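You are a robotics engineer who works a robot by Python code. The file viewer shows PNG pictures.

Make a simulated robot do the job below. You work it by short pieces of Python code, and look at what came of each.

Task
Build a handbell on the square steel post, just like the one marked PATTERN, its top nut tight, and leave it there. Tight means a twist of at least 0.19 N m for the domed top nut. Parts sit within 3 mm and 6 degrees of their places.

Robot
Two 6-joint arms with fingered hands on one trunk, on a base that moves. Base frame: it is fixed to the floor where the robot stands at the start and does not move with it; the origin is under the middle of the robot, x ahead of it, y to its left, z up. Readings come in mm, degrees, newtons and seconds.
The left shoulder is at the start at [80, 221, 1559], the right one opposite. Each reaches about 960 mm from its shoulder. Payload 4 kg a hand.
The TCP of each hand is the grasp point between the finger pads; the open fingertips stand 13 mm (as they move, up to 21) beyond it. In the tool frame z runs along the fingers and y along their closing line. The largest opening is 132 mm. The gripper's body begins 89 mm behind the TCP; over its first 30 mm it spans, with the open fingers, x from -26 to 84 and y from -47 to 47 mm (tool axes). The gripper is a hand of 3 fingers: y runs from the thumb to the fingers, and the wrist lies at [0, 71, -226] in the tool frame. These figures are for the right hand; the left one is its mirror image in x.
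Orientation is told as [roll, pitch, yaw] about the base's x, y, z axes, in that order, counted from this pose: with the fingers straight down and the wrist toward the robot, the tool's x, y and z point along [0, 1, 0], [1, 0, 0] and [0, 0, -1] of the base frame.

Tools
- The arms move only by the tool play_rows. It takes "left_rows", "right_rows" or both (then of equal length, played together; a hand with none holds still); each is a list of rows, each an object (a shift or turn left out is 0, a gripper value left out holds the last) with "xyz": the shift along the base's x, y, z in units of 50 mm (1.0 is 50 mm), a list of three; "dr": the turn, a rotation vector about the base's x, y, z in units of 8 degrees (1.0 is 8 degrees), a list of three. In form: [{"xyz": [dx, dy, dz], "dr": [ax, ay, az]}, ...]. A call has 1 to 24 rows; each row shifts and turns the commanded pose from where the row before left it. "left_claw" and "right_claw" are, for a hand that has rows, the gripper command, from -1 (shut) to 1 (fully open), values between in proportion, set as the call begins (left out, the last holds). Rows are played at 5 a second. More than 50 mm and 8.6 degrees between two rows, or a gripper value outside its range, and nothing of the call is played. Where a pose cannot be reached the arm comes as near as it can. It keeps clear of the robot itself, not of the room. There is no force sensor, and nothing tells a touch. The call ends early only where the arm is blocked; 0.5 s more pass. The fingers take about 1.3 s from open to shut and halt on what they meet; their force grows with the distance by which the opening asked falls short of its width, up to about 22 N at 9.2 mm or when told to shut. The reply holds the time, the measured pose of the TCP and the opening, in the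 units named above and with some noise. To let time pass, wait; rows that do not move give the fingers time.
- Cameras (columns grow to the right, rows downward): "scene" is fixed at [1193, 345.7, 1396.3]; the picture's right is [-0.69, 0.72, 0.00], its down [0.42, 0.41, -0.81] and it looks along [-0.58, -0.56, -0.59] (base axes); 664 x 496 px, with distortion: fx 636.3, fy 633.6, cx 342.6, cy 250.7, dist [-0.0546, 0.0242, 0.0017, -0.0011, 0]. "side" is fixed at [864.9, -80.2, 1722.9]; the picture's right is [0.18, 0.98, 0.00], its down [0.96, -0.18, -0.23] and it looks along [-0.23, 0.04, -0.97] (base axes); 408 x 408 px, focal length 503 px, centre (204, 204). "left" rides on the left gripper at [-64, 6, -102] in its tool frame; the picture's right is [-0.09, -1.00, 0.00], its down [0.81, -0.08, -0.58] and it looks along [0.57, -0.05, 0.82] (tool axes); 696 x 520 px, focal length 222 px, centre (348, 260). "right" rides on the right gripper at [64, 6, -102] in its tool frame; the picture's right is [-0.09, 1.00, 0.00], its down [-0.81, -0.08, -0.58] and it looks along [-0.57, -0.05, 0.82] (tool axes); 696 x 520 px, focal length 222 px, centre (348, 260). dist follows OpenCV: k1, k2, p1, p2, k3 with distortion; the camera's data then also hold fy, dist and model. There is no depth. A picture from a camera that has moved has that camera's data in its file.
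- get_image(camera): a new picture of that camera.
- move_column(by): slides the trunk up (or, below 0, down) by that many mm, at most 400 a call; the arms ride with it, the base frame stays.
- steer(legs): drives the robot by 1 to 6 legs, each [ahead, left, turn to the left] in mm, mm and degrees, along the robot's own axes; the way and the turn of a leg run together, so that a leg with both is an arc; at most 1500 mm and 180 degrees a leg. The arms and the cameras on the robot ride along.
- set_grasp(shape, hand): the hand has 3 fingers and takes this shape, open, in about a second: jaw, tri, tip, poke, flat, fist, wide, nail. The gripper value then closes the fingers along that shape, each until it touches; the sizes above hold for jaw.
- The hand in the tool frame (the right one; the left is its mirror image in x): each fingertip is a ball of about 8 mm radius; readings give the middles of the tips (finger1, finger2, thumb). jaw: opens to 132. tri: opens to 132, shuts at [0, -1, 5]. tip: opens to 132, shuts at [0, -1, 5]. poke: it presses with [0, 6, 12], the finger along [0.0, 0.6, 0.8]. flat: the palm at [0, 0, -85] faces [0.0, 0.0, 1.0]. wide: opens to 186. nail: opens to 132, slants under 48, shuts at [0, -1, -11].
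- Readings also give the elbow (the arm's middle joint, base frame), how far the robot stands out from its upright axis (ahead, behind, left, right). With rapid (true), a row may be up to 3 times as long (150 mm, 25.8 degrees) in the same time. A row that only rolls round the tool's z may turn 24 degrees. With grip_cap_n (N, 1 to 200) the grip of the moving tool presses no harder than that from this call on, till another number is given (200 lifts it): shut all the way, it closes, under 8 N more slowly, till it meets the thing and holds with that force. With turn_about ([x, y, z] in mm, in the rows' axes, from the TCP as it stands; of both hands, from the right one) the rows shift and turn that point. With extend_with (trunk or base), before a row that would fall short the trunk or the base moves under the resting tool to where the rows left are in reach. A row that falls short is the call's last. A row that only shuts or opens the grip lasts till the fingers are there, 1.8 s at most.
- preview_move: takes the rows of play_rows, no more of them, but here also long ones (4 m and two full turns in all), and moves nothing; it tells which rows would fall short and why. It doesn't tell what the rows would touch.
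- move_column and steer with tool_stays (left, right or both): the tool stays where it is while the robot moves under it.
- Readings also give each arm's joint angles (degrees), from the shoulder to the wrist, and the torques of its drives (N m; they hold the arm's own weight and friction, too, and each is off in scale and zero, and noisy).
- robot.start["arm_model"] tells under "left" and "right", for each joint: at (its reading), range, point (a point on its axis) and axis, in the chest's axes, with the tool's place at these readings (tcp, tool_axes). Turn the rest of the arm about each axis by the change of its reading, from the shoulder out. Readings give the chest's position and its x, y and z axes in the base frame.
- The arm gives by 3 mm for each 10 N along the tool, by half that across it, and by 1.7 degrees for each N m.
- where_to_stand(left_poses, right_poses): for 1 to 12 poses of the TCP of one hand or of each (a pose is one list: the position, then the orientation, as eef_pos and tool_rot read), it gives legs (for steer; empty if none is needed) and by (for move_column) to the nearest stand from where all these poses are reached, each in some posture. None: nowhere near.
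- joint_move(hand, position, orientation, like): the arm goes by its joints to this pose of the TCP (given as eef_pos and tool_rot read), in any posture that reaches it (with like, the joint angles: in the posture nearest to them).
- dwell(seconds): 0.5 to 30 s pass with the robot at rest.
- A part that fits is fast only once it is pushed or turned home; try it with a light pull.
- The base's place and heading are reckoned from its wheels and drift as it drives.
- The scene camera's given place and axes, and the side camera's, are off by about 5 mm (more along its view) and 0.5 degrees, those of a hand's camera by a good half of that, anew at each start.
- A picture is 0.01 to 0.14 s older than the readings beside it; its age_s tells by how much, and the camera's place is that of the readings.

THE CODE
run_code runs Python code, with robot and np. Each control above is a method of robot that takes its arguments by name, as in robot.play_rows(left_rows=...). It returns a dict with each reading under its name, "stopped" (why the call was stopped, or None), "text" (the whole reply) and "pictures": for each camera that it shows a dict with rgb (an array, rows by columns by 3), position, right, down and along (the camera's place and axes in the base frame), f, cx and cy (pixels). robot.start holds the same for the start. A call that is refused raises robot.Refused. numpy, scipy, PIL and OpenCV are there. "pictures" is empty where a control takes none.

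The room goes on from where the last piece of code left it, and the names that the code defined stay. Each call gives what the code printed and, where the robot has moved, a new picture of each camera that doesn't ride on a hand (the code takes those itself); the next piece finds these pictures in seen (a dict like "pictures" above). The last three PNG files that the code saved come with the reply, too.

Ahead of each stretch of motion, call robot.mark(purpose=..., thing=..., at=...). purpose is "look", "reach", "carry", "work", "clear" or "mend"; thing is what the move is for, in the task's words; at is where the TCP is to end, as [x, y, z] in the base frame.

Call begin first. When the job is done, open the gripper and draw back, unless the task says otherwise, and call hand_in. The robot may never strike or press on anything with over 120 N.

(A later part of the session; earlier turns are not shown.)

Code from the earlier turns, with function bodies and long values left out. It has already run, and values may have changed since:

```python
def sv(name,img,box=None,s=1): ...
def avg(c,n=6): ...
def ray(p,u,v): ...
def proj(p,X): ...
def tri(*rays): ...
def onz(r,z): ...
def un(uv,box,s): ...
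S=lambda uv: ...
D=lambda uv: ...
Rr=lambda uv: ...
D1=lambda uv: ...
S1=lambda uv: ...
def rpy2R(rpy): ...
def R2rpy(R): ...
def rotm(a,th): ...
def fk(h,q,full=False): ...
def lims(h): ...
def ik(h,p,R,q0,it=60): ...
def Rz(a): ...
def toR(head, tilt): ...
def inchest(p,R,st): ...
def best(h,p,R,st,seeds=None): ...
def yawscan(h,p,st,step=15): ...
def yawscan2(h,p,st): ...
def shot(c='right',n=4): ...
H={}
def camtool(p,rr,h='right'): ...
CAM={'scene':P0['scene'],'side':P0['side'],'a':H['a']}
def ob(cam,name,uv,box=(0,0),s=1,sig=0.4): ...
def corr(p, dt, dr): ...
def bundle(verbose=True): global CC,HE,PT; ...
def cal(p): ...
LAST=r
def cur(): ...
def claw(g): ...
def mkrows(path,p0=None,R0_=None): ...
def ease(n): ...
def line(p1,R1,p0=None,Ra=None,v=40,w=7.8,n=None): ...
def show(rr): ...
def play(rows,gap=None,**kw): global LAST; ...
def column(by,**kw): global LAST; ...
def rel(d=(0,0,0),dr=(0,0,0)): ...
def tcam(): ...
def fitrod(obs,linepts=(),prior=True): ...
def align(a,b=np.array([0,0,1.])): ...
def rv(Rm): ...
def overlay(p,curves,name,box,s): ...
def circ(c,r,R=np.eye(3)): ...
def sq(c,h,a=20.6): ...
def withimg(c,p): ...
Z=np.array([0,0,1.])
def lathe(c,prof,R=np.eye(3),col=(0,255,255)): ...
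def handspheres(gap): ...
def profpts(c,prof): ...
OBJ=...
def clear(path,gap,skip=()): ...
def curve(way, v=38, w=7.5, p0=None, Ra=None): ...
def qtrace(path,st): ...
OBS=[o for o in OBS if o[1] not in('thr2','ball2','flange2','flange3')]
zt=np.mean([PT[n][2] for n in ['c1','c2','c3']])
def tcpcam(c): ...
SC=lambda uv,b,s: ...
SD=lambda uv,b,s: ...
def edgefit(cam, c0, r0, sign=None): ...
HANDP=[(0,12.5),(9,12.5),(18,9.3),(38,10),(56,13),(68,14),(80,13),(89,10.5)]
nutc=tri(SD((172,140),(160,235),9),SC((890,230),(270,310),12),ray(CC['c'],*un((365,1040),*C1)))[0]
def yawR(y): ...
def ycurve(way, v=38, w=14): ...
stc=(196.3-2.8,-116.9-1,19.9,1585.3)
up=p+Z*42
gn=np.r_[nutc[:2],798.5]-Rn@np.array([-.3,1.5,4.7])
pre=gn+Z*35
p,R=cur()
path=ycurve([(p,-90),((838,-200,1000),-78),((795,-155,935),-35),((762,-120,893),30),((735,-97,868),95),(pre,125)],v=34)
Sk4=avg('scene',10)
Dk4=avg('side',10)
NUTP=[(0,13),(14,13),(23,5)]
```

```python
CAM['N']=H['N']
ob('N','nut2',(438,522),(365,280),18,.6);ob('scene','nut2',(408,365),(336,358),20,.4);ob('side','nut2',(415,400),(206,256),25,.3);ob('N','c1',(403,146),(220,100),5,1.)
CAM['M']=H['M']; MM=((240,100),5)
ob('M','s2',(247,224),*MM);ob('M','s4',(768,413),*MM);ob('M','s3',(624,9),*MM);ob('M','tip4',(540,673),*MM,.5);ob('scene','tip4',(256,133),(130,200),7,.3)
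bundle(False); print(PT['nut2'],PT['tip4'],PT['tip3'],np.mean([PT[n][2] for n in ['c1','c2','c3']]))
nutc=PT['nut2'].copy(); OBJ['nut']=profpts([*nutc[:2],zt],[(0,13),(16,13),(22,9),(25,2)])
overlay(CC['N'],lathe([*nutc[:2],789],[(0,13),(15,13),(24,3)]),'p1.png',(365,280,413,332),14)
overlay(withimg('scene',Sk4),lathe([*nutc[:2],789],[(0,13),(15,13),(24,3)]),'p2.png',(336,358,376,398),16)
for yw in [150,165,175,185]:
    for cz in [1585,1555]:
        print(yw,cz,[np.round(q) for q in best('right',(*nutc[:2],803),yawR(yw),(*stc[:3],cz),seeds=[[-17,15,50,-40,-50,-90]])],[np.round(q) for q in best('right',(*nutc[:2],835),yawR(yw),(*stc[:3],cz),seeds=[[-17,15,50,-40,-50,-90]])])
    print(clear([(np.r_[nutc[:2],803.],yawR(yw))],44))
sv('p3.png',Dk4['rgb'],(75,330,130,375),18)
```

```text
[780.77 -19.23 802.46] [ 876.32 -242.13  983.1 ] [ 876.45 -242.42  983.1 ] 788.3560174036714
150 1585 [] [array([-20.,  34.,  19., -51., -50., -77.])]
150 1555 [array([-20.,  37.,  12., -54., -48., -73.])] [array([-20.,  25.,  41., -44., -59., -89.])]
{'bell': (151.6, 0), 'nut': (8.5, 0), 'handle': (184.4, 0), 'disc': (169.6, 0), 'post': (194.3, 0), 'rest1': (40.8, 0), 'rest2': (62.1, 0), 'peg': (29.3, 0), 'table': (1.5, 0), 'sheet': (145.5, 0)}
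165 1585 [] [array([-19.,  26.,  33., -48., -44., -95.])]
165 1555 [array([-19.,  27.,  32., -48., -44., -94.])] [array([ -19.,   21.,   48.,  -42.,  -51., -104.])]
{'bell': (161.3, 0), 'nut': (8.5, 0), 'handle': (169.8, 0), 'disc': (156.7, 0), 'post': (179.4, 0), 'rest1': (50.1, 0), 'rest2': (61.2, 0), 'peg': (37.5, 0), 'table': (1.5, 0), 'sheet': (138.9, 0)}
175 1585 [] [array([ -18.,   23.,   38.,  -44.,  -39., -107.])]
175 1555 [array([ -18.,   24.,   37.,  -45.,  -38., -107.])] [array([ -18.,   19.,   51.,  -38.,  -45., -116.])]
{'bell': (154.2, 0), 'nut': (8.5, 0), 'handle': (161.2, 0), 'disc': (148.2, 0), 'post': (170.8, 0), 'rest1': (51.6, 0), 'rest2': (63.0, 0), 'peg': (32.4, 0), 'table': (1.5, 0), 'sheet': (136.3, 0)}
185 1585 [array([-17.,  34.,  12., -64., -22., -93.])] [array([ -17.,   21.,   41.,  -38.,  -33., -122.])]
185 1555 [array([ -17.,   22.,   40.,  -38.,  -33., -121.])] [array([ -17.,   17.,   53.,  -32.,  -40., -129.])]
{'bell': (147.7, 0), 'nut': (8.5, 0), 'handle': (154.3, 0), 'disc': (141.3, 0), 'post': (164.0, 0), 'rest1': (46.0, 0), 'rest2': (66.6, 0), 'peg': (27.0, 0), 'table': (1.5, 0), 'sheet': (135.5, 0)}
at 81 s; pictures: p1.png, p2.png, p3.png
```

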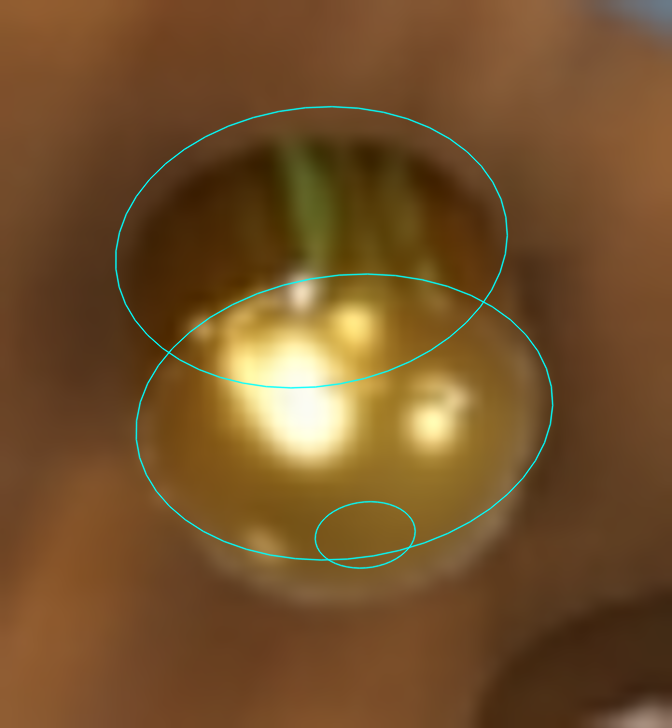

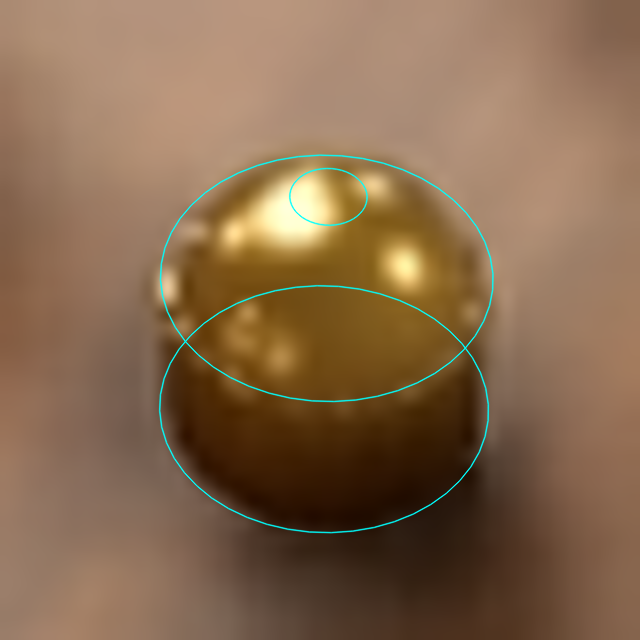

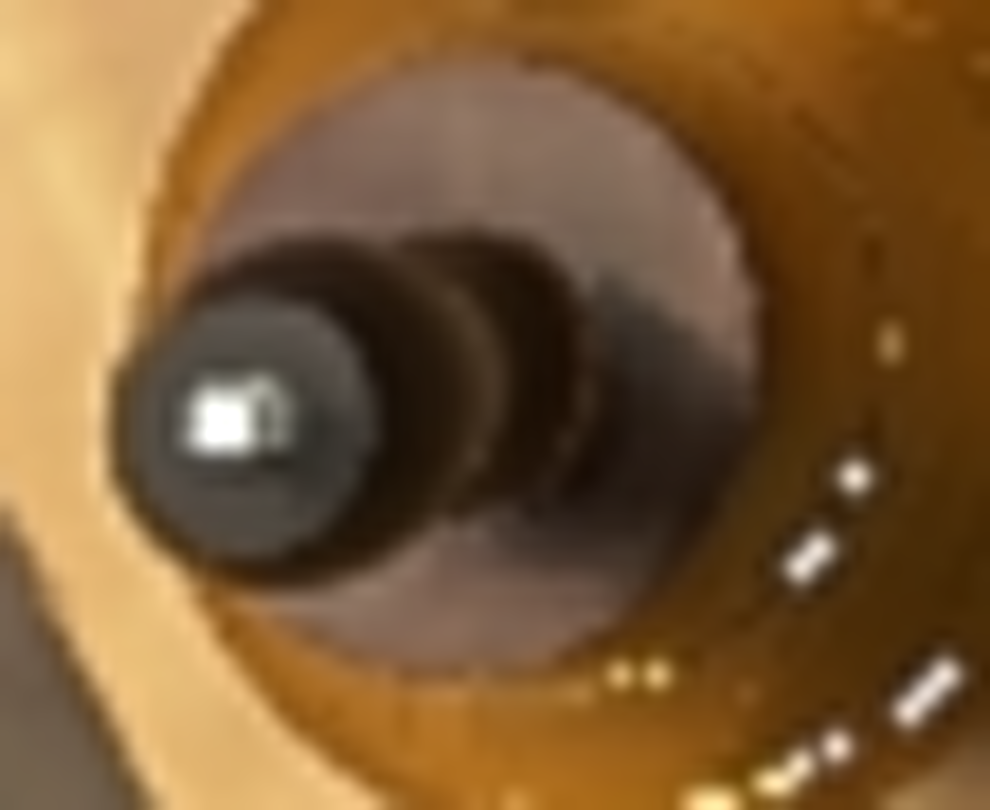

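```python
p,R=cur()
Rn=yawR(175); gn=np.r_[nutc[:2],798.6]-Rn@np.array([-.3,1.5,4.7])
path=ycurve([(p,125.3),((745,-72,854),142),(np.r_[gn[:2],860],175)],v=30,w=7.6)
print(clear(path,46),robot.preview_move(right_rows=mkrows(path))['text'])
robot.mark(purpose='reach',thing='domed top nut',at=[float(v) for v in gn])
play(mkrows(path))
column(-30)
H['O']=shot()
overlay(cal(H['O']),lathe([*nutc[:2],790],[(0,12.5),(14,12.5),(26,2)]),'p1.png',(260,130,440,310),6)
```

```text
{'bell': (124.1, 0), 'nut': (41.1, 6), 'handle': (136.5, 0), 'disc': (122.3, 0), 'post': (147.1, 0), 'rest1': (26.7, 0), 'rest2': (85.4, 7), 'peg': (59.5, 7), 'table': (40.2, 0), 'sheet': (128.8, 7)} every row is in reach
right fingertips at the last pose, as now bent (base frame): [[749.0, -29.0, 856.0], [751.0, -5.0, 856.0], [813.0, -23.0, 857.0]]
t 83.0 stopped None pos [780.3, -20.0, 862.5] rot [0.2, 0.1, 174.8] gap 46.1 tips [[11.8, 31.3, 4.7], [-13.0, 30.8, 5.1], [-0.8, -31.5, 4.0]]
   q [-18.0, 18.7, 0.0, 51.0, -38.7, -45.2, -115.2] tq [3.15, 16.36, -0.39, 9.78, -0.58, 0.03, -0.14] chest [193.9, -117.1, 1585.8]
t 84.2 stopped None pos [779.0, -22.2, 830.4] rot [0.2, 0.1, 174.8] gap 46.1 tips [[11.8, 31.3, 4.7], [-13.0, 30.8, 5.1], [-0.8, -31.5, 4.0]]
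   q [-17.9, 18.8, 0.0, 50.9, -38.8, -45.0, -115.1] tq [3.19, 16.05, -1.03, 9.33, -0.76, 0.16, -0.04] chest [194.2, -117.4, 1555.5]
at 84 s; pictures: scene, side, p1.png
```

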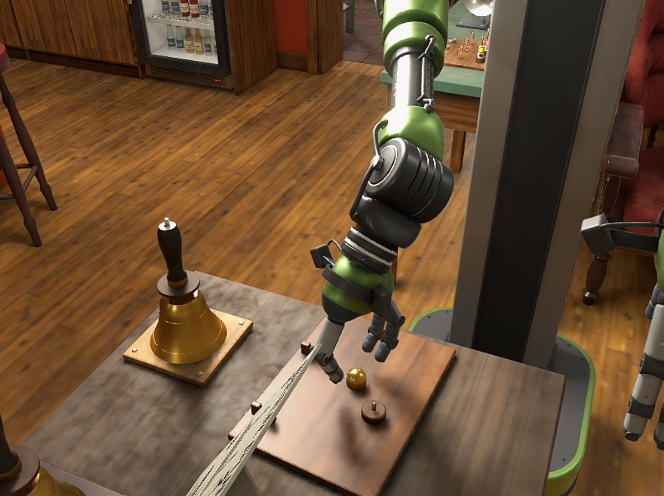

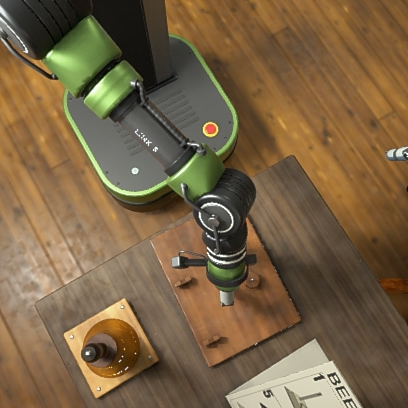

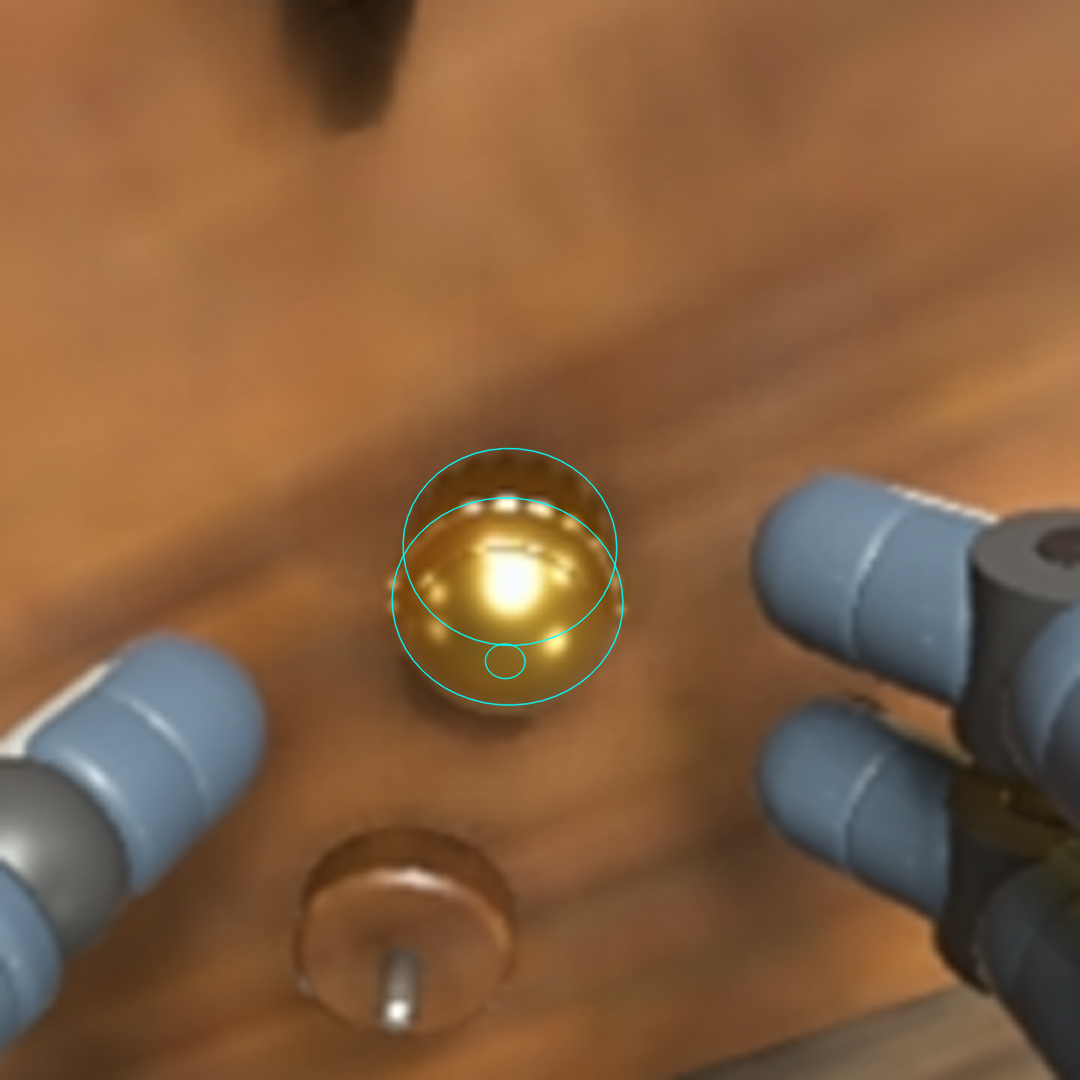

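```python
p,R=cur()
cm=cal(H['O']); tc=tcam()
Mt=np.stack([tc['right'],tc['down'],tc['along']],1); Mw=np.stack([cm['right'],cm['down'],cm['along']],1); pc_=cm['position']-Mw@Mt.T@tc['position']; print(pc_,p)
zt_tool=(pc_[2]+p[2]+831.5)/3-804
o,d=ray(tc,*un((507,606),(260,130),6)); X=o+d*(zt_tool-o[2])/d[2]; print(X)
NT=np.array([-.7,1.6,-.5])
d=R@(X-NT); print(d)
play([rel(d*.42),rel(d*.36),rel(d*.22)])
H['P']=shot(); Sn=avg('scene')
tc=dict(tcam()); tc['rgb']=H['P']['rgb']
overlay(tc,[(circ(NT,12.6),(0,255,255)),(circ(NT+Z*14,12.6),(0,255,255))],'p1.png',(270,170,430,310),7)
p,R=cur()
cv=[(circ(p+R@np.array(t),8,np.stack([CC['scene'][k] for k in('right','down','along')],1)),(255,0,0)) for t in LAST['right_fingertips']]
overlay(withimg('scene',Sn),cv,'p2.png',(310,335,410,415),11)
```

```text
[779.79 -20.21 830.74] [779.  -22.2 830.4]
[-1.23 -0.83 26.88]
[  2.51   0.21 -27.38]
t 85.2 stopped None pos [782.9, -19.8, 803.7] rot [0.2, 0.1, 174.8] gap 46.1 tips [[11.8, 31.3, 4.7], [-13.0, 30.8, 5.1], [-0.8, -31.5, 4.0]]
   q [-17.7, 23.0, 0.0, 39.1, -44.2, -39.3, -107.8] tq [3.36, 16.28, -0.58, 9.02, -0.65, 0.08, -0.04] chest [194.9, -116.7, 1555.6]
at 85 s; pictures: scene, side, p1.png, p2.png
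```

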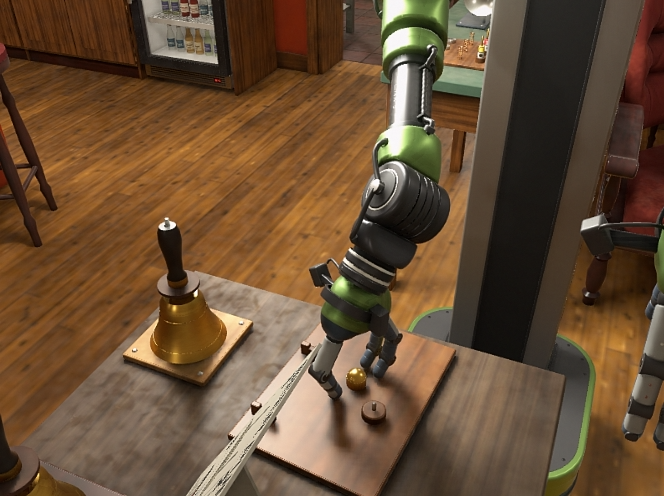

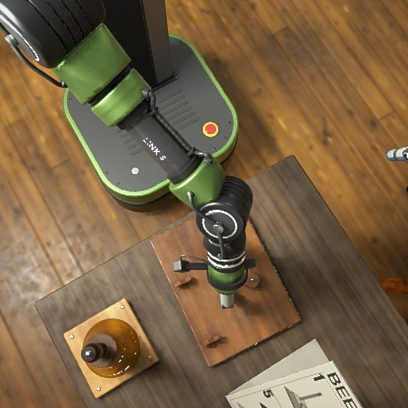

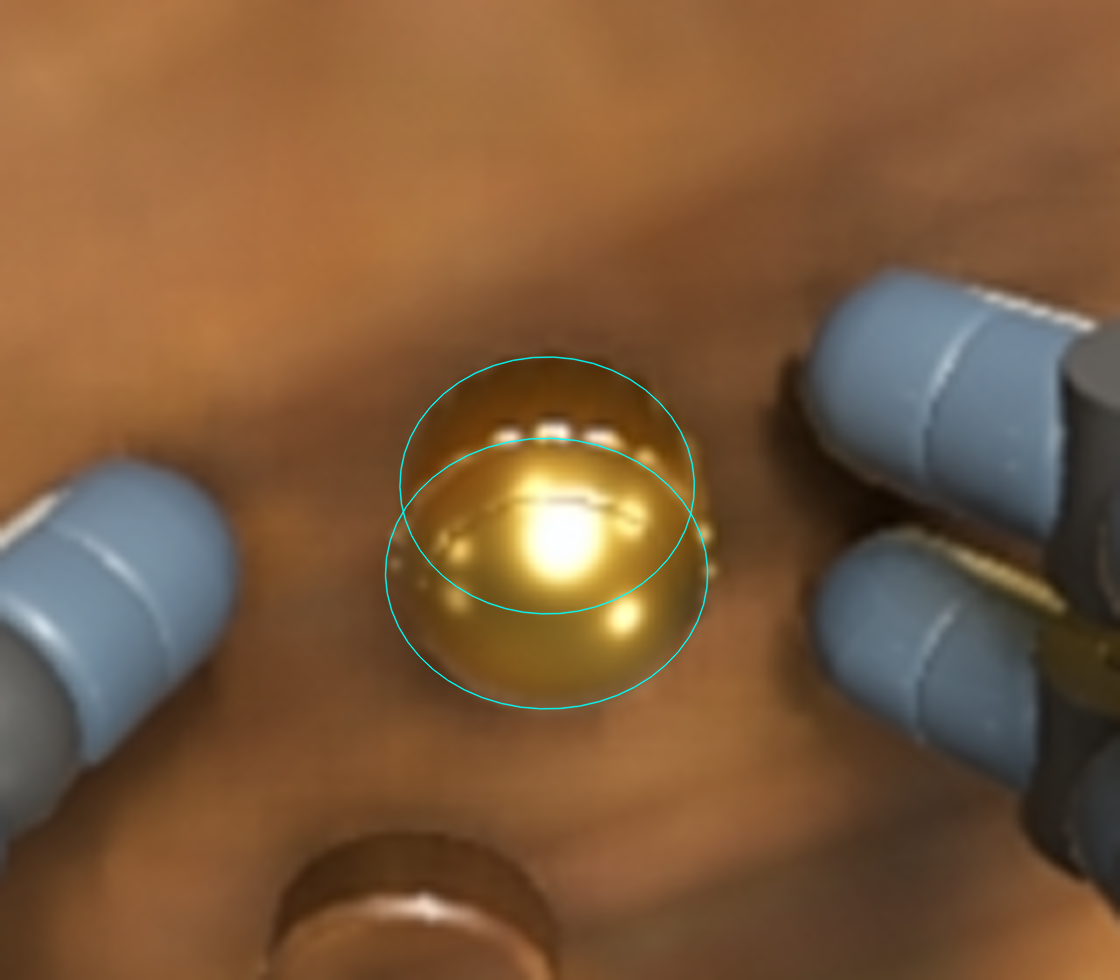

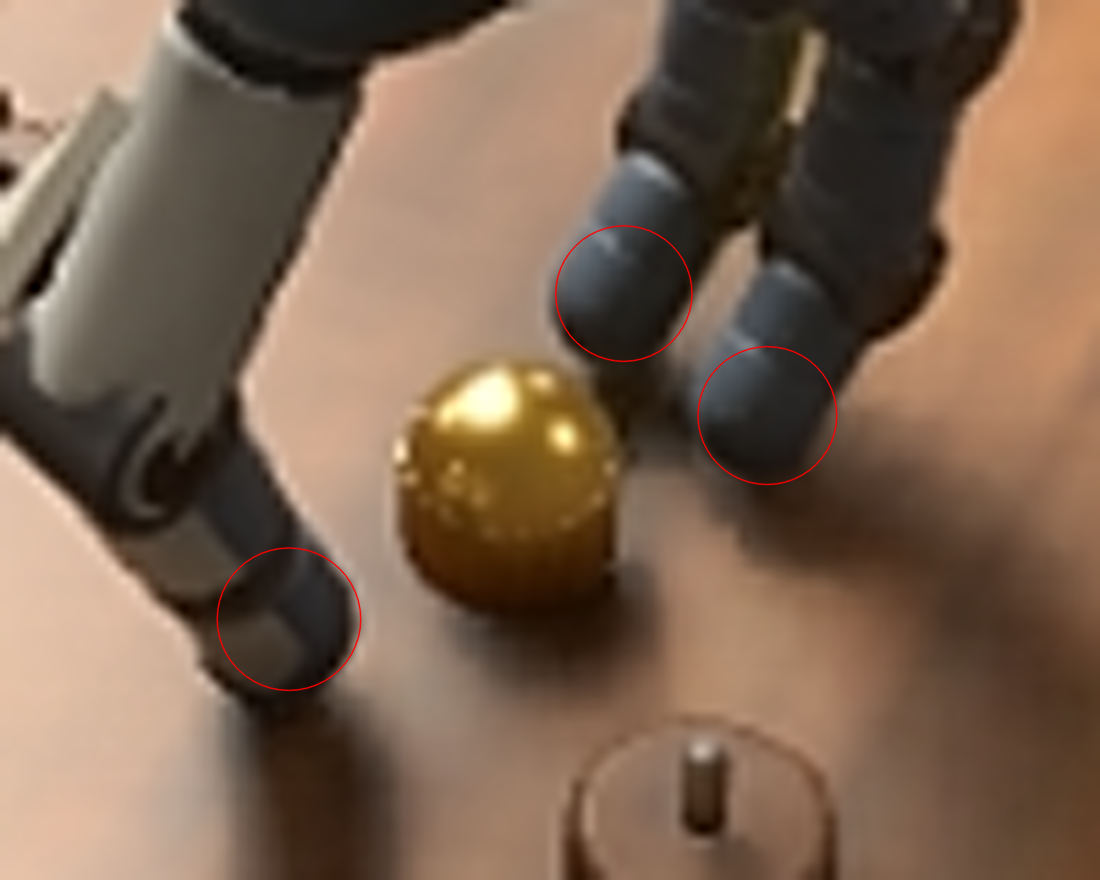

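```python
play([rel()],gap=0,grip_cap_n=12)
H['Q']=shot()
robot.mark(purpose='carry',thing='domed top nut',at=[877,-242,994])
column(31)
H['R']=shot(); Sn=avg('scene')
cvn=[(circ(NT,12.6),(0,255,255)),(circ(NT+Z*14,12.6),(0,255,255))]
tc['rgb']=H['Q']['rgb']; overlay(tc,cvn,'p1.png',(270,170,430,310),6)
tc['rgb']=H['R']['rgb']; overlay(tc,cvn,'p2.png',(270,170,430,310),6)
sv('p3.png',Sn['rgb'],(315,320,405,400),11)
```

```text
t 86.3 stopped None pos [782.6, -20.1, 803.6] rot [0.2, 0.1, 174.8] gap 23.3 tips [[11.7, 19.5, 4.7], [-11.8, 20.1, 5.0], [-0.4, -20.6, 4.2]]
   q [-17.7, 23.0, 0.0, 39.1, -44.2, -39.3, -107.8] tq [2.96, 15.45, -1.12, 9.31, -0.62, 0.12, -0.13] chest [194.6, -116.8, 1555.6]
t 87.6 stopped None pos [783.0, -19.8, 833.9] rot [0.2, 0.1, 174.8] gap 17.5 tips [[11.0, 16.6, 5.2], [-11.5, 18.1, 6.2], [-0.1, -14.7, 3.0]]
   q [-17.8, 23.0, 0.0, 39.3, -44.1, -39.4, -107.9] tq [3.69, 15.76, -0.68, 8.84, -0.48, -0.01, -0.05] chest [194.2, -116.2, 1586.7]
at 88 s; pictures: scene, side, p1.png, p2.png, p3.png
```

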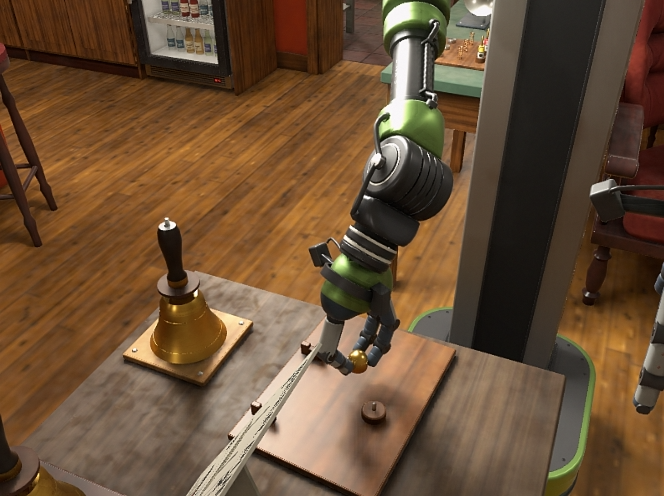

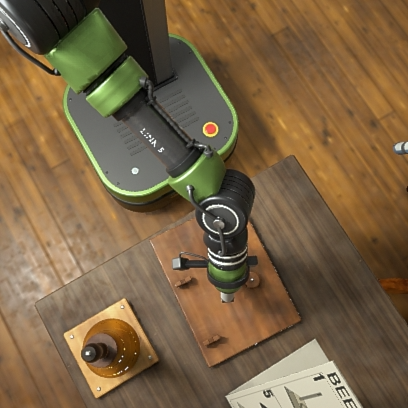

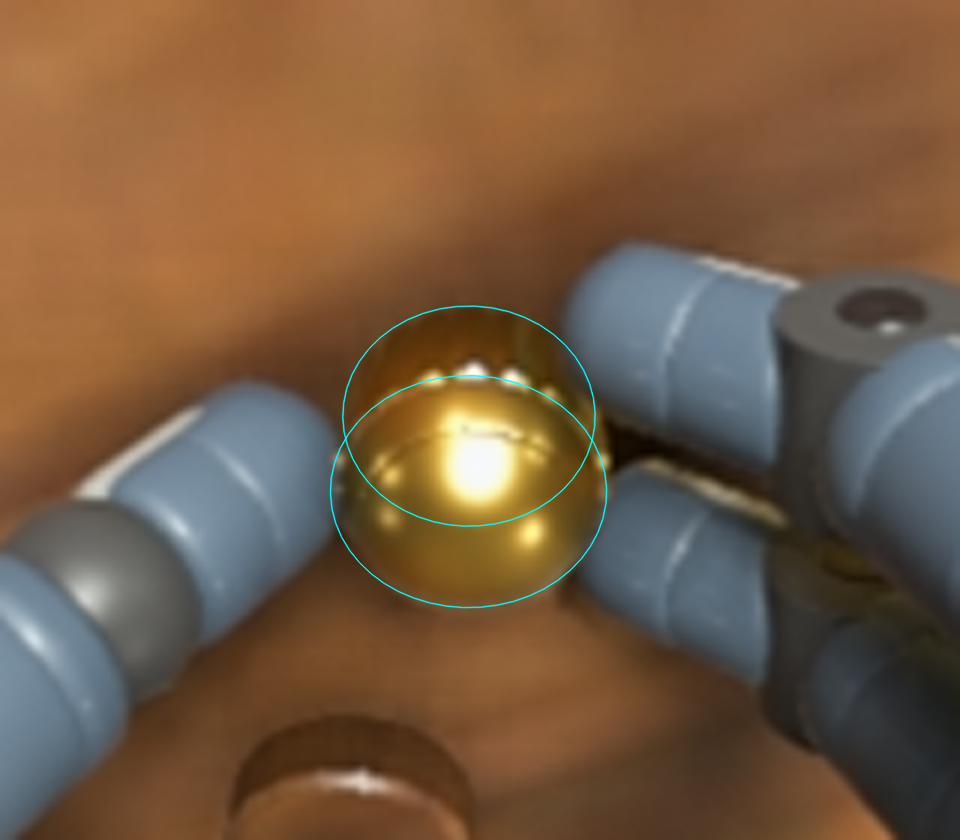

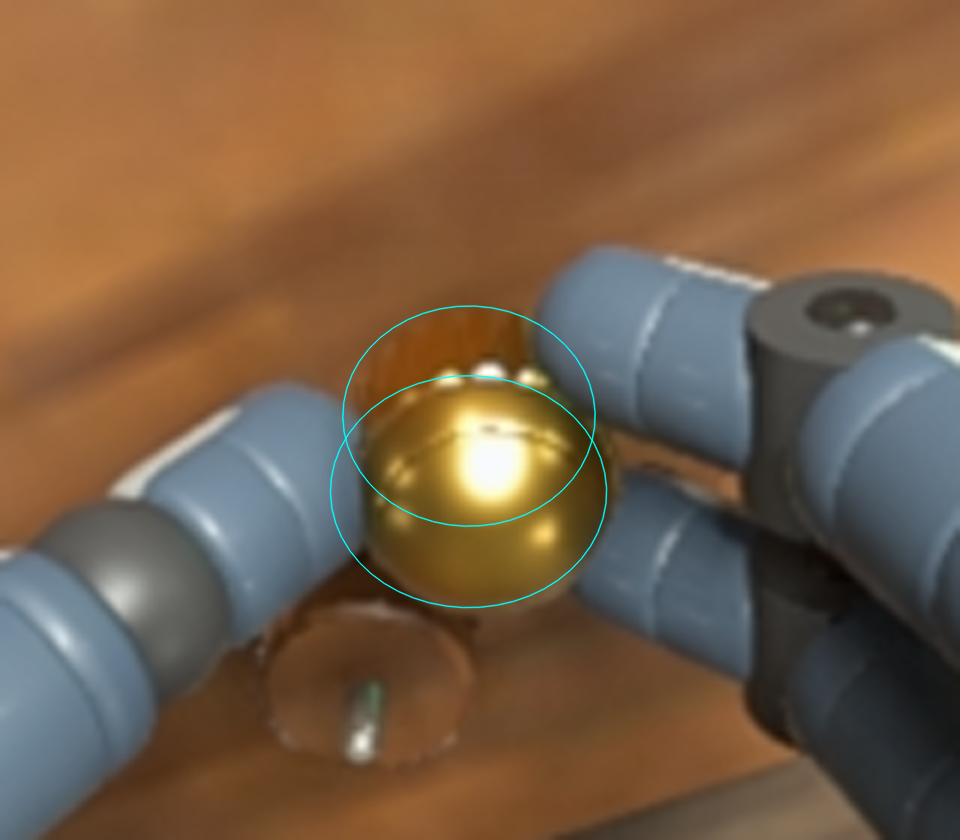

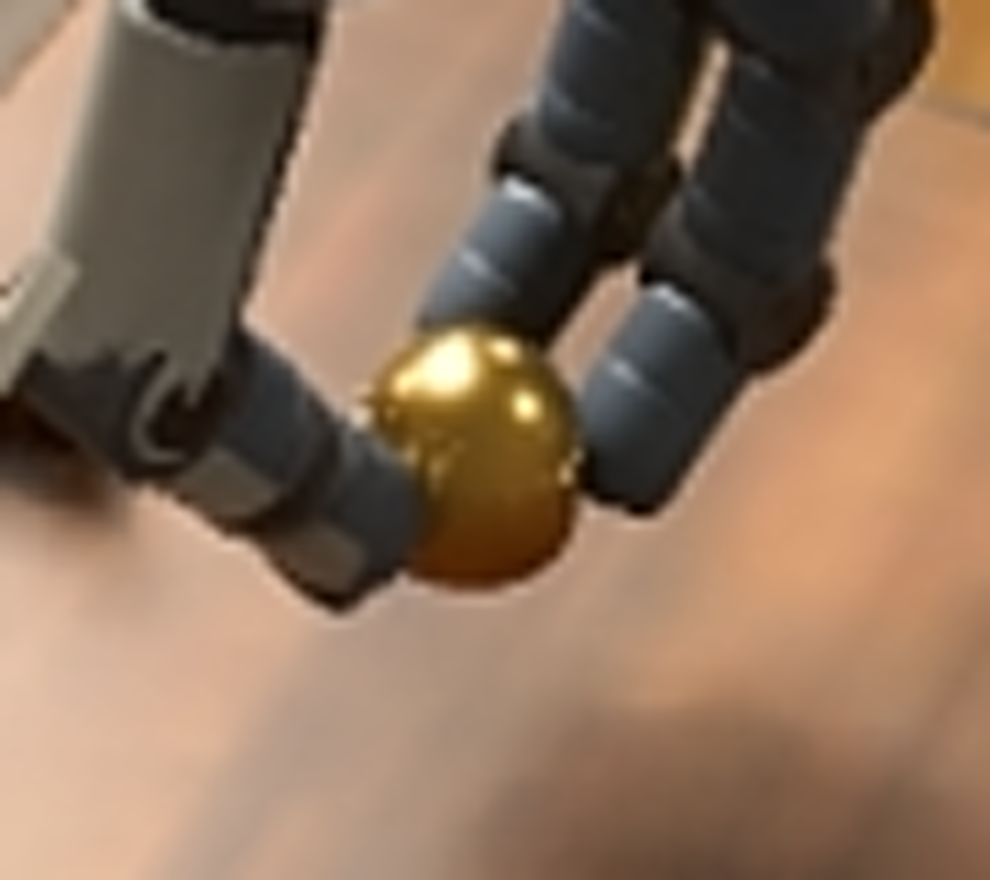

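```python
H['R']=shot(n=10); Sn=avg('scene',10)
def gam(img,g=.6): return (255*(img/255.)**g).astype(np.uint8)
tc=dict(tcam()); tc['rgb']=gam(H['R']['rgb'])
NT2=np.array([-.6,3.5,-.6])
overlay(tc,[(circ(NT2,12.4),(0,255,255)),(circ(NT2+Z*14,12.4),(0,255,255))],'p1.png',(320,212,385,282),15)
tc['rgb']=gam(H['P']['rgb'])
overlay(tc,[(circ(NT+np.array([.3,.5,0]),12.4),(0,255,255)),(circ(NT+np.array([.3,.5,14]),12.4),(0,255,255))],'p3.png',(320,212,385,282),15)
p,R=cur()
overlay(withimg('scene',Sn),[(circ(p+R@NT2,12.4),(0,255,255)),(circ(p+R@NT2-Z*14,12.4),(0,255,255))],'p2.png',(340,342,378,380),24)
```

```text
at 88 s; pictures: p1.png, p3.png, p2.png
```

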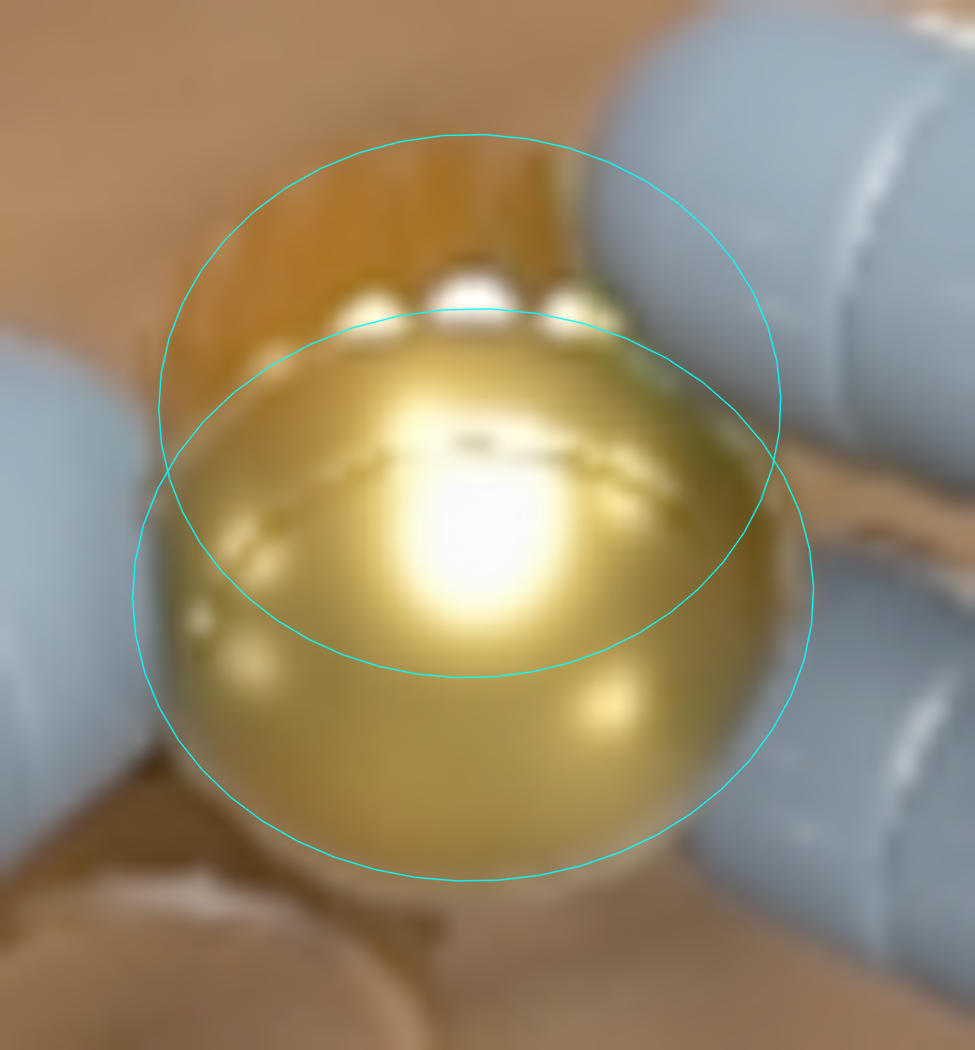

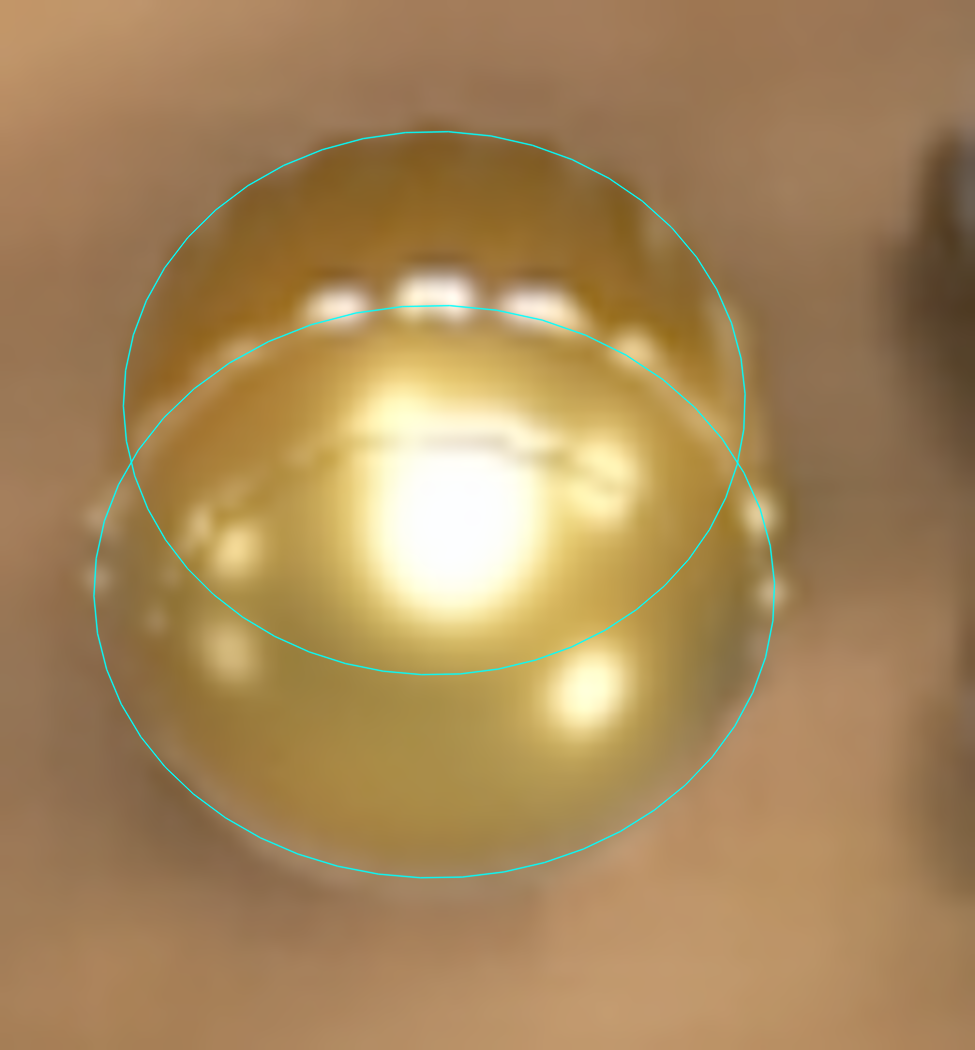

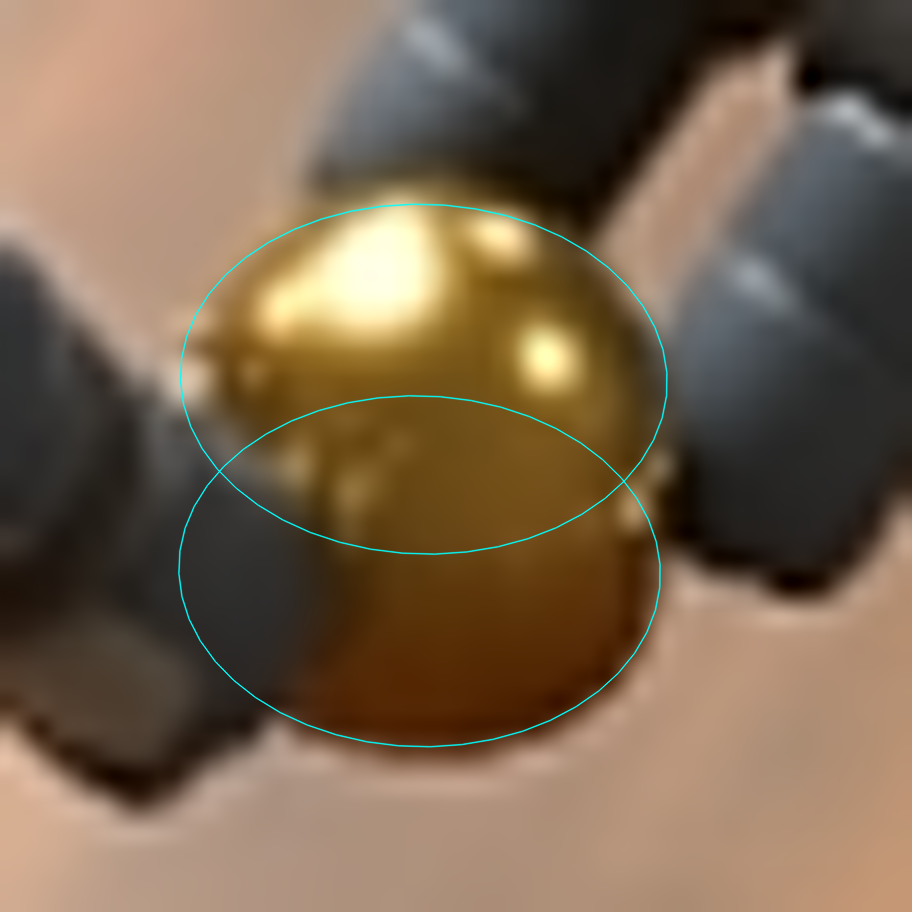

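```python
p,R=cur()
NB=np.array([-.6,3.2,13.6]); tipN=np.array([876.4,-242.25,983.3])
OBJ.pop('nut',None); OBJ['handle']=profpts([876.6,-242.2,884.7],HANDP)
Rn2=yawR(172); top=tipN+Z*9-Rn2@NB
path=ycurve([(p,174.8),(p+np.array([12,-30,75]),174),((835,-140,992),173),(top+np.array([-14,32,7]),172),(top,172)],v=34,w=7.6)
print(clear(path,18),robot.preview_move(right_rows=mkrows(path))['text'])
play(mkrows(path))
H['S']=shot(n=6); Sn=avg('scene',8); Dn=avg('side',4)
cv=lathe(tipN+Z*9,[(0,12.4),(14,12.4)])+lathe(np.r_[tipN[:2],972.7],[(0,10.3)])+[(np.array([tipN-Z*10,tipN]),(255,0,0))]
overlay(withimg('scene',Sn),cv,'p1.png',(135,175,200,245),14); overlay(cal(H['S']),cv,'p2.png',(260,110,440,310),6)
```

```text
{'bell': (113.2, 10), 'handle': (19.7, 10), 'disc': (107.4, 10), 'post': (14.0, 10), 'rest1': (53.4, 0), 'rest2': (88.4, 0), 'peg': (54.0, 0), 'table': (50.4, 0), 'sheet': (132.9, 1)} every row is in reach
right fingertips at the last pose, as now bent (base frame): [[861.0, -253.0, 1002.0], [863.0, -229.0, 1002.0], [894.0, -245.0, 1004.0]]
t 91.1 stopped None pos [880.4, -243.3, 1004.9] rot [-0.1, 0.1, 172.3] gap 17.5 tips [[11.1, 16.4, 5.1], [-11.5, 18.1, 6.2], [-0.4, -15.1, 4.8]]
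   q [12.2, 13.8, 0.0, 83.0, -11.6, -58.1, -161.8] tq [3.31, 14.92, -0.79, 12.19, -0.43, 0.17, -0.11] chest [195.3, -118.3, 1585.7]
at 91 s; pictures: scene, side, p1.png, p2.png
```

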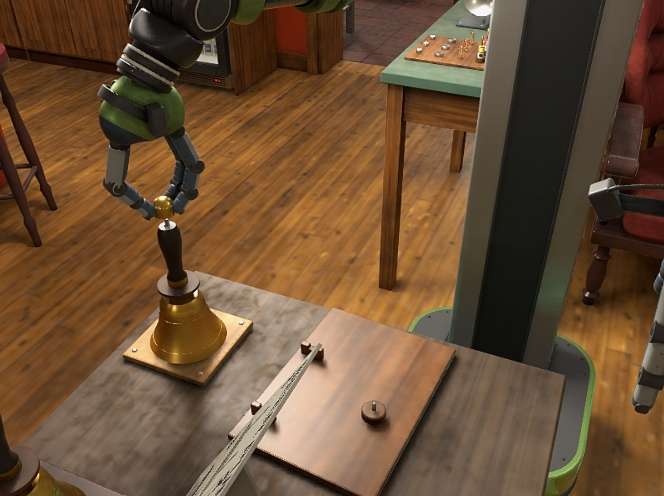

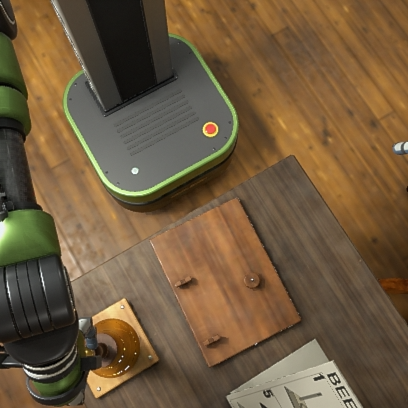

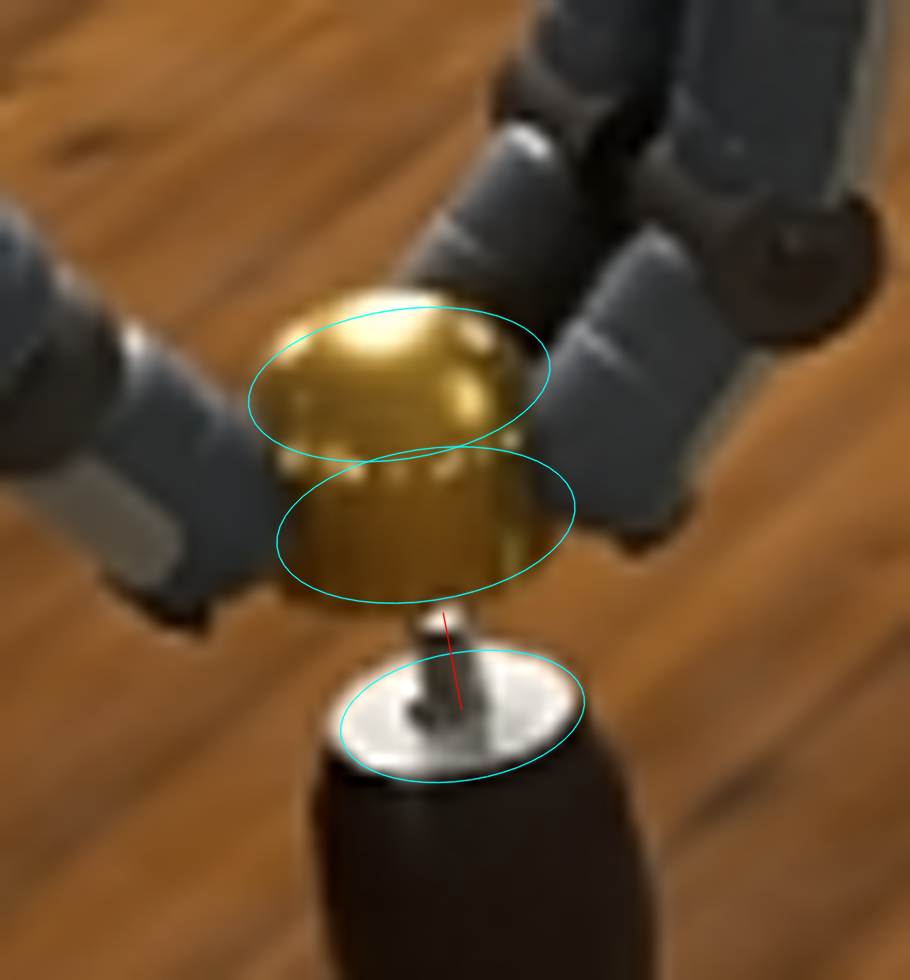

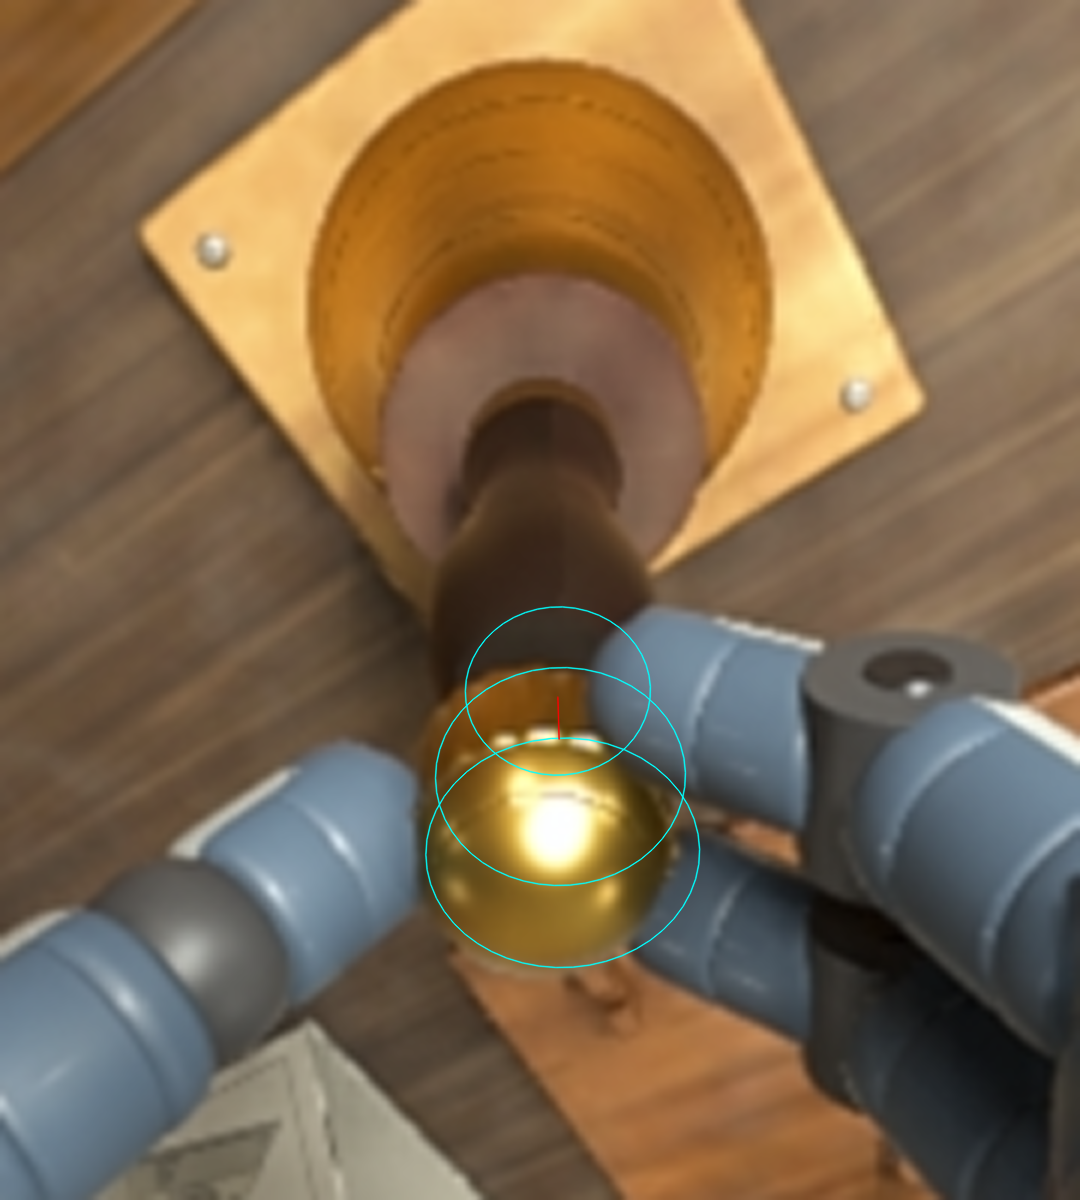

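```python
CAM['S']=H['S']; SS=((260,110),6)
ob('S','s3',(213,250),*SS,.3);ob('S','s1',(855,393),*SS,.3)
uvb=proj(tcam(),NB)[0]; OBS.append(('S','nb',tuple(uvb),.4)); ob('scene','nb',(412,537),(135,175),14,.4)
ob('side','tip4',(218,421),(75,330),18,.3)
ob('scene','htop2',(455,712),(135,175),14,.3);ob('side','htop2',(250,428),(75,330),18,.4);ob('M','htop2',(541,629),*MM,.5)
bundle(False); print(PT['nb'],PT['tip4'],PT['htop2'],HE)
pc_,Rc_=tcpcam('S'); print(pc_+Rc_@NB,R2rpy(Rc_))
cv=lathe(PT['nb'],[(0,12.4),(14,12.4)])+lathe(PT['htop2'],[(0,10.3),(-21,14)])
overlay(withimg('scene',Sn),cv,'p1.png',(135,175,200,245),14); q=dict(CC['S']); q['rgb']=gam(q['rgb']); overlay(q,cv,'p2.png',(310,180,400,285),10)
```

```text
[ 877.74 -242.09  991.71] [ 876.26 -242.32  983.06] [ 877.09 -242.57  973.1 ] [ 2.19 -0.66 -1.4   0.13  0.08 -0.25]
[ 877.75 -242.12  991.7 ] [ -0.12   0.03 172.28]
at 91 s; pictures: p1.png, p2.png
```

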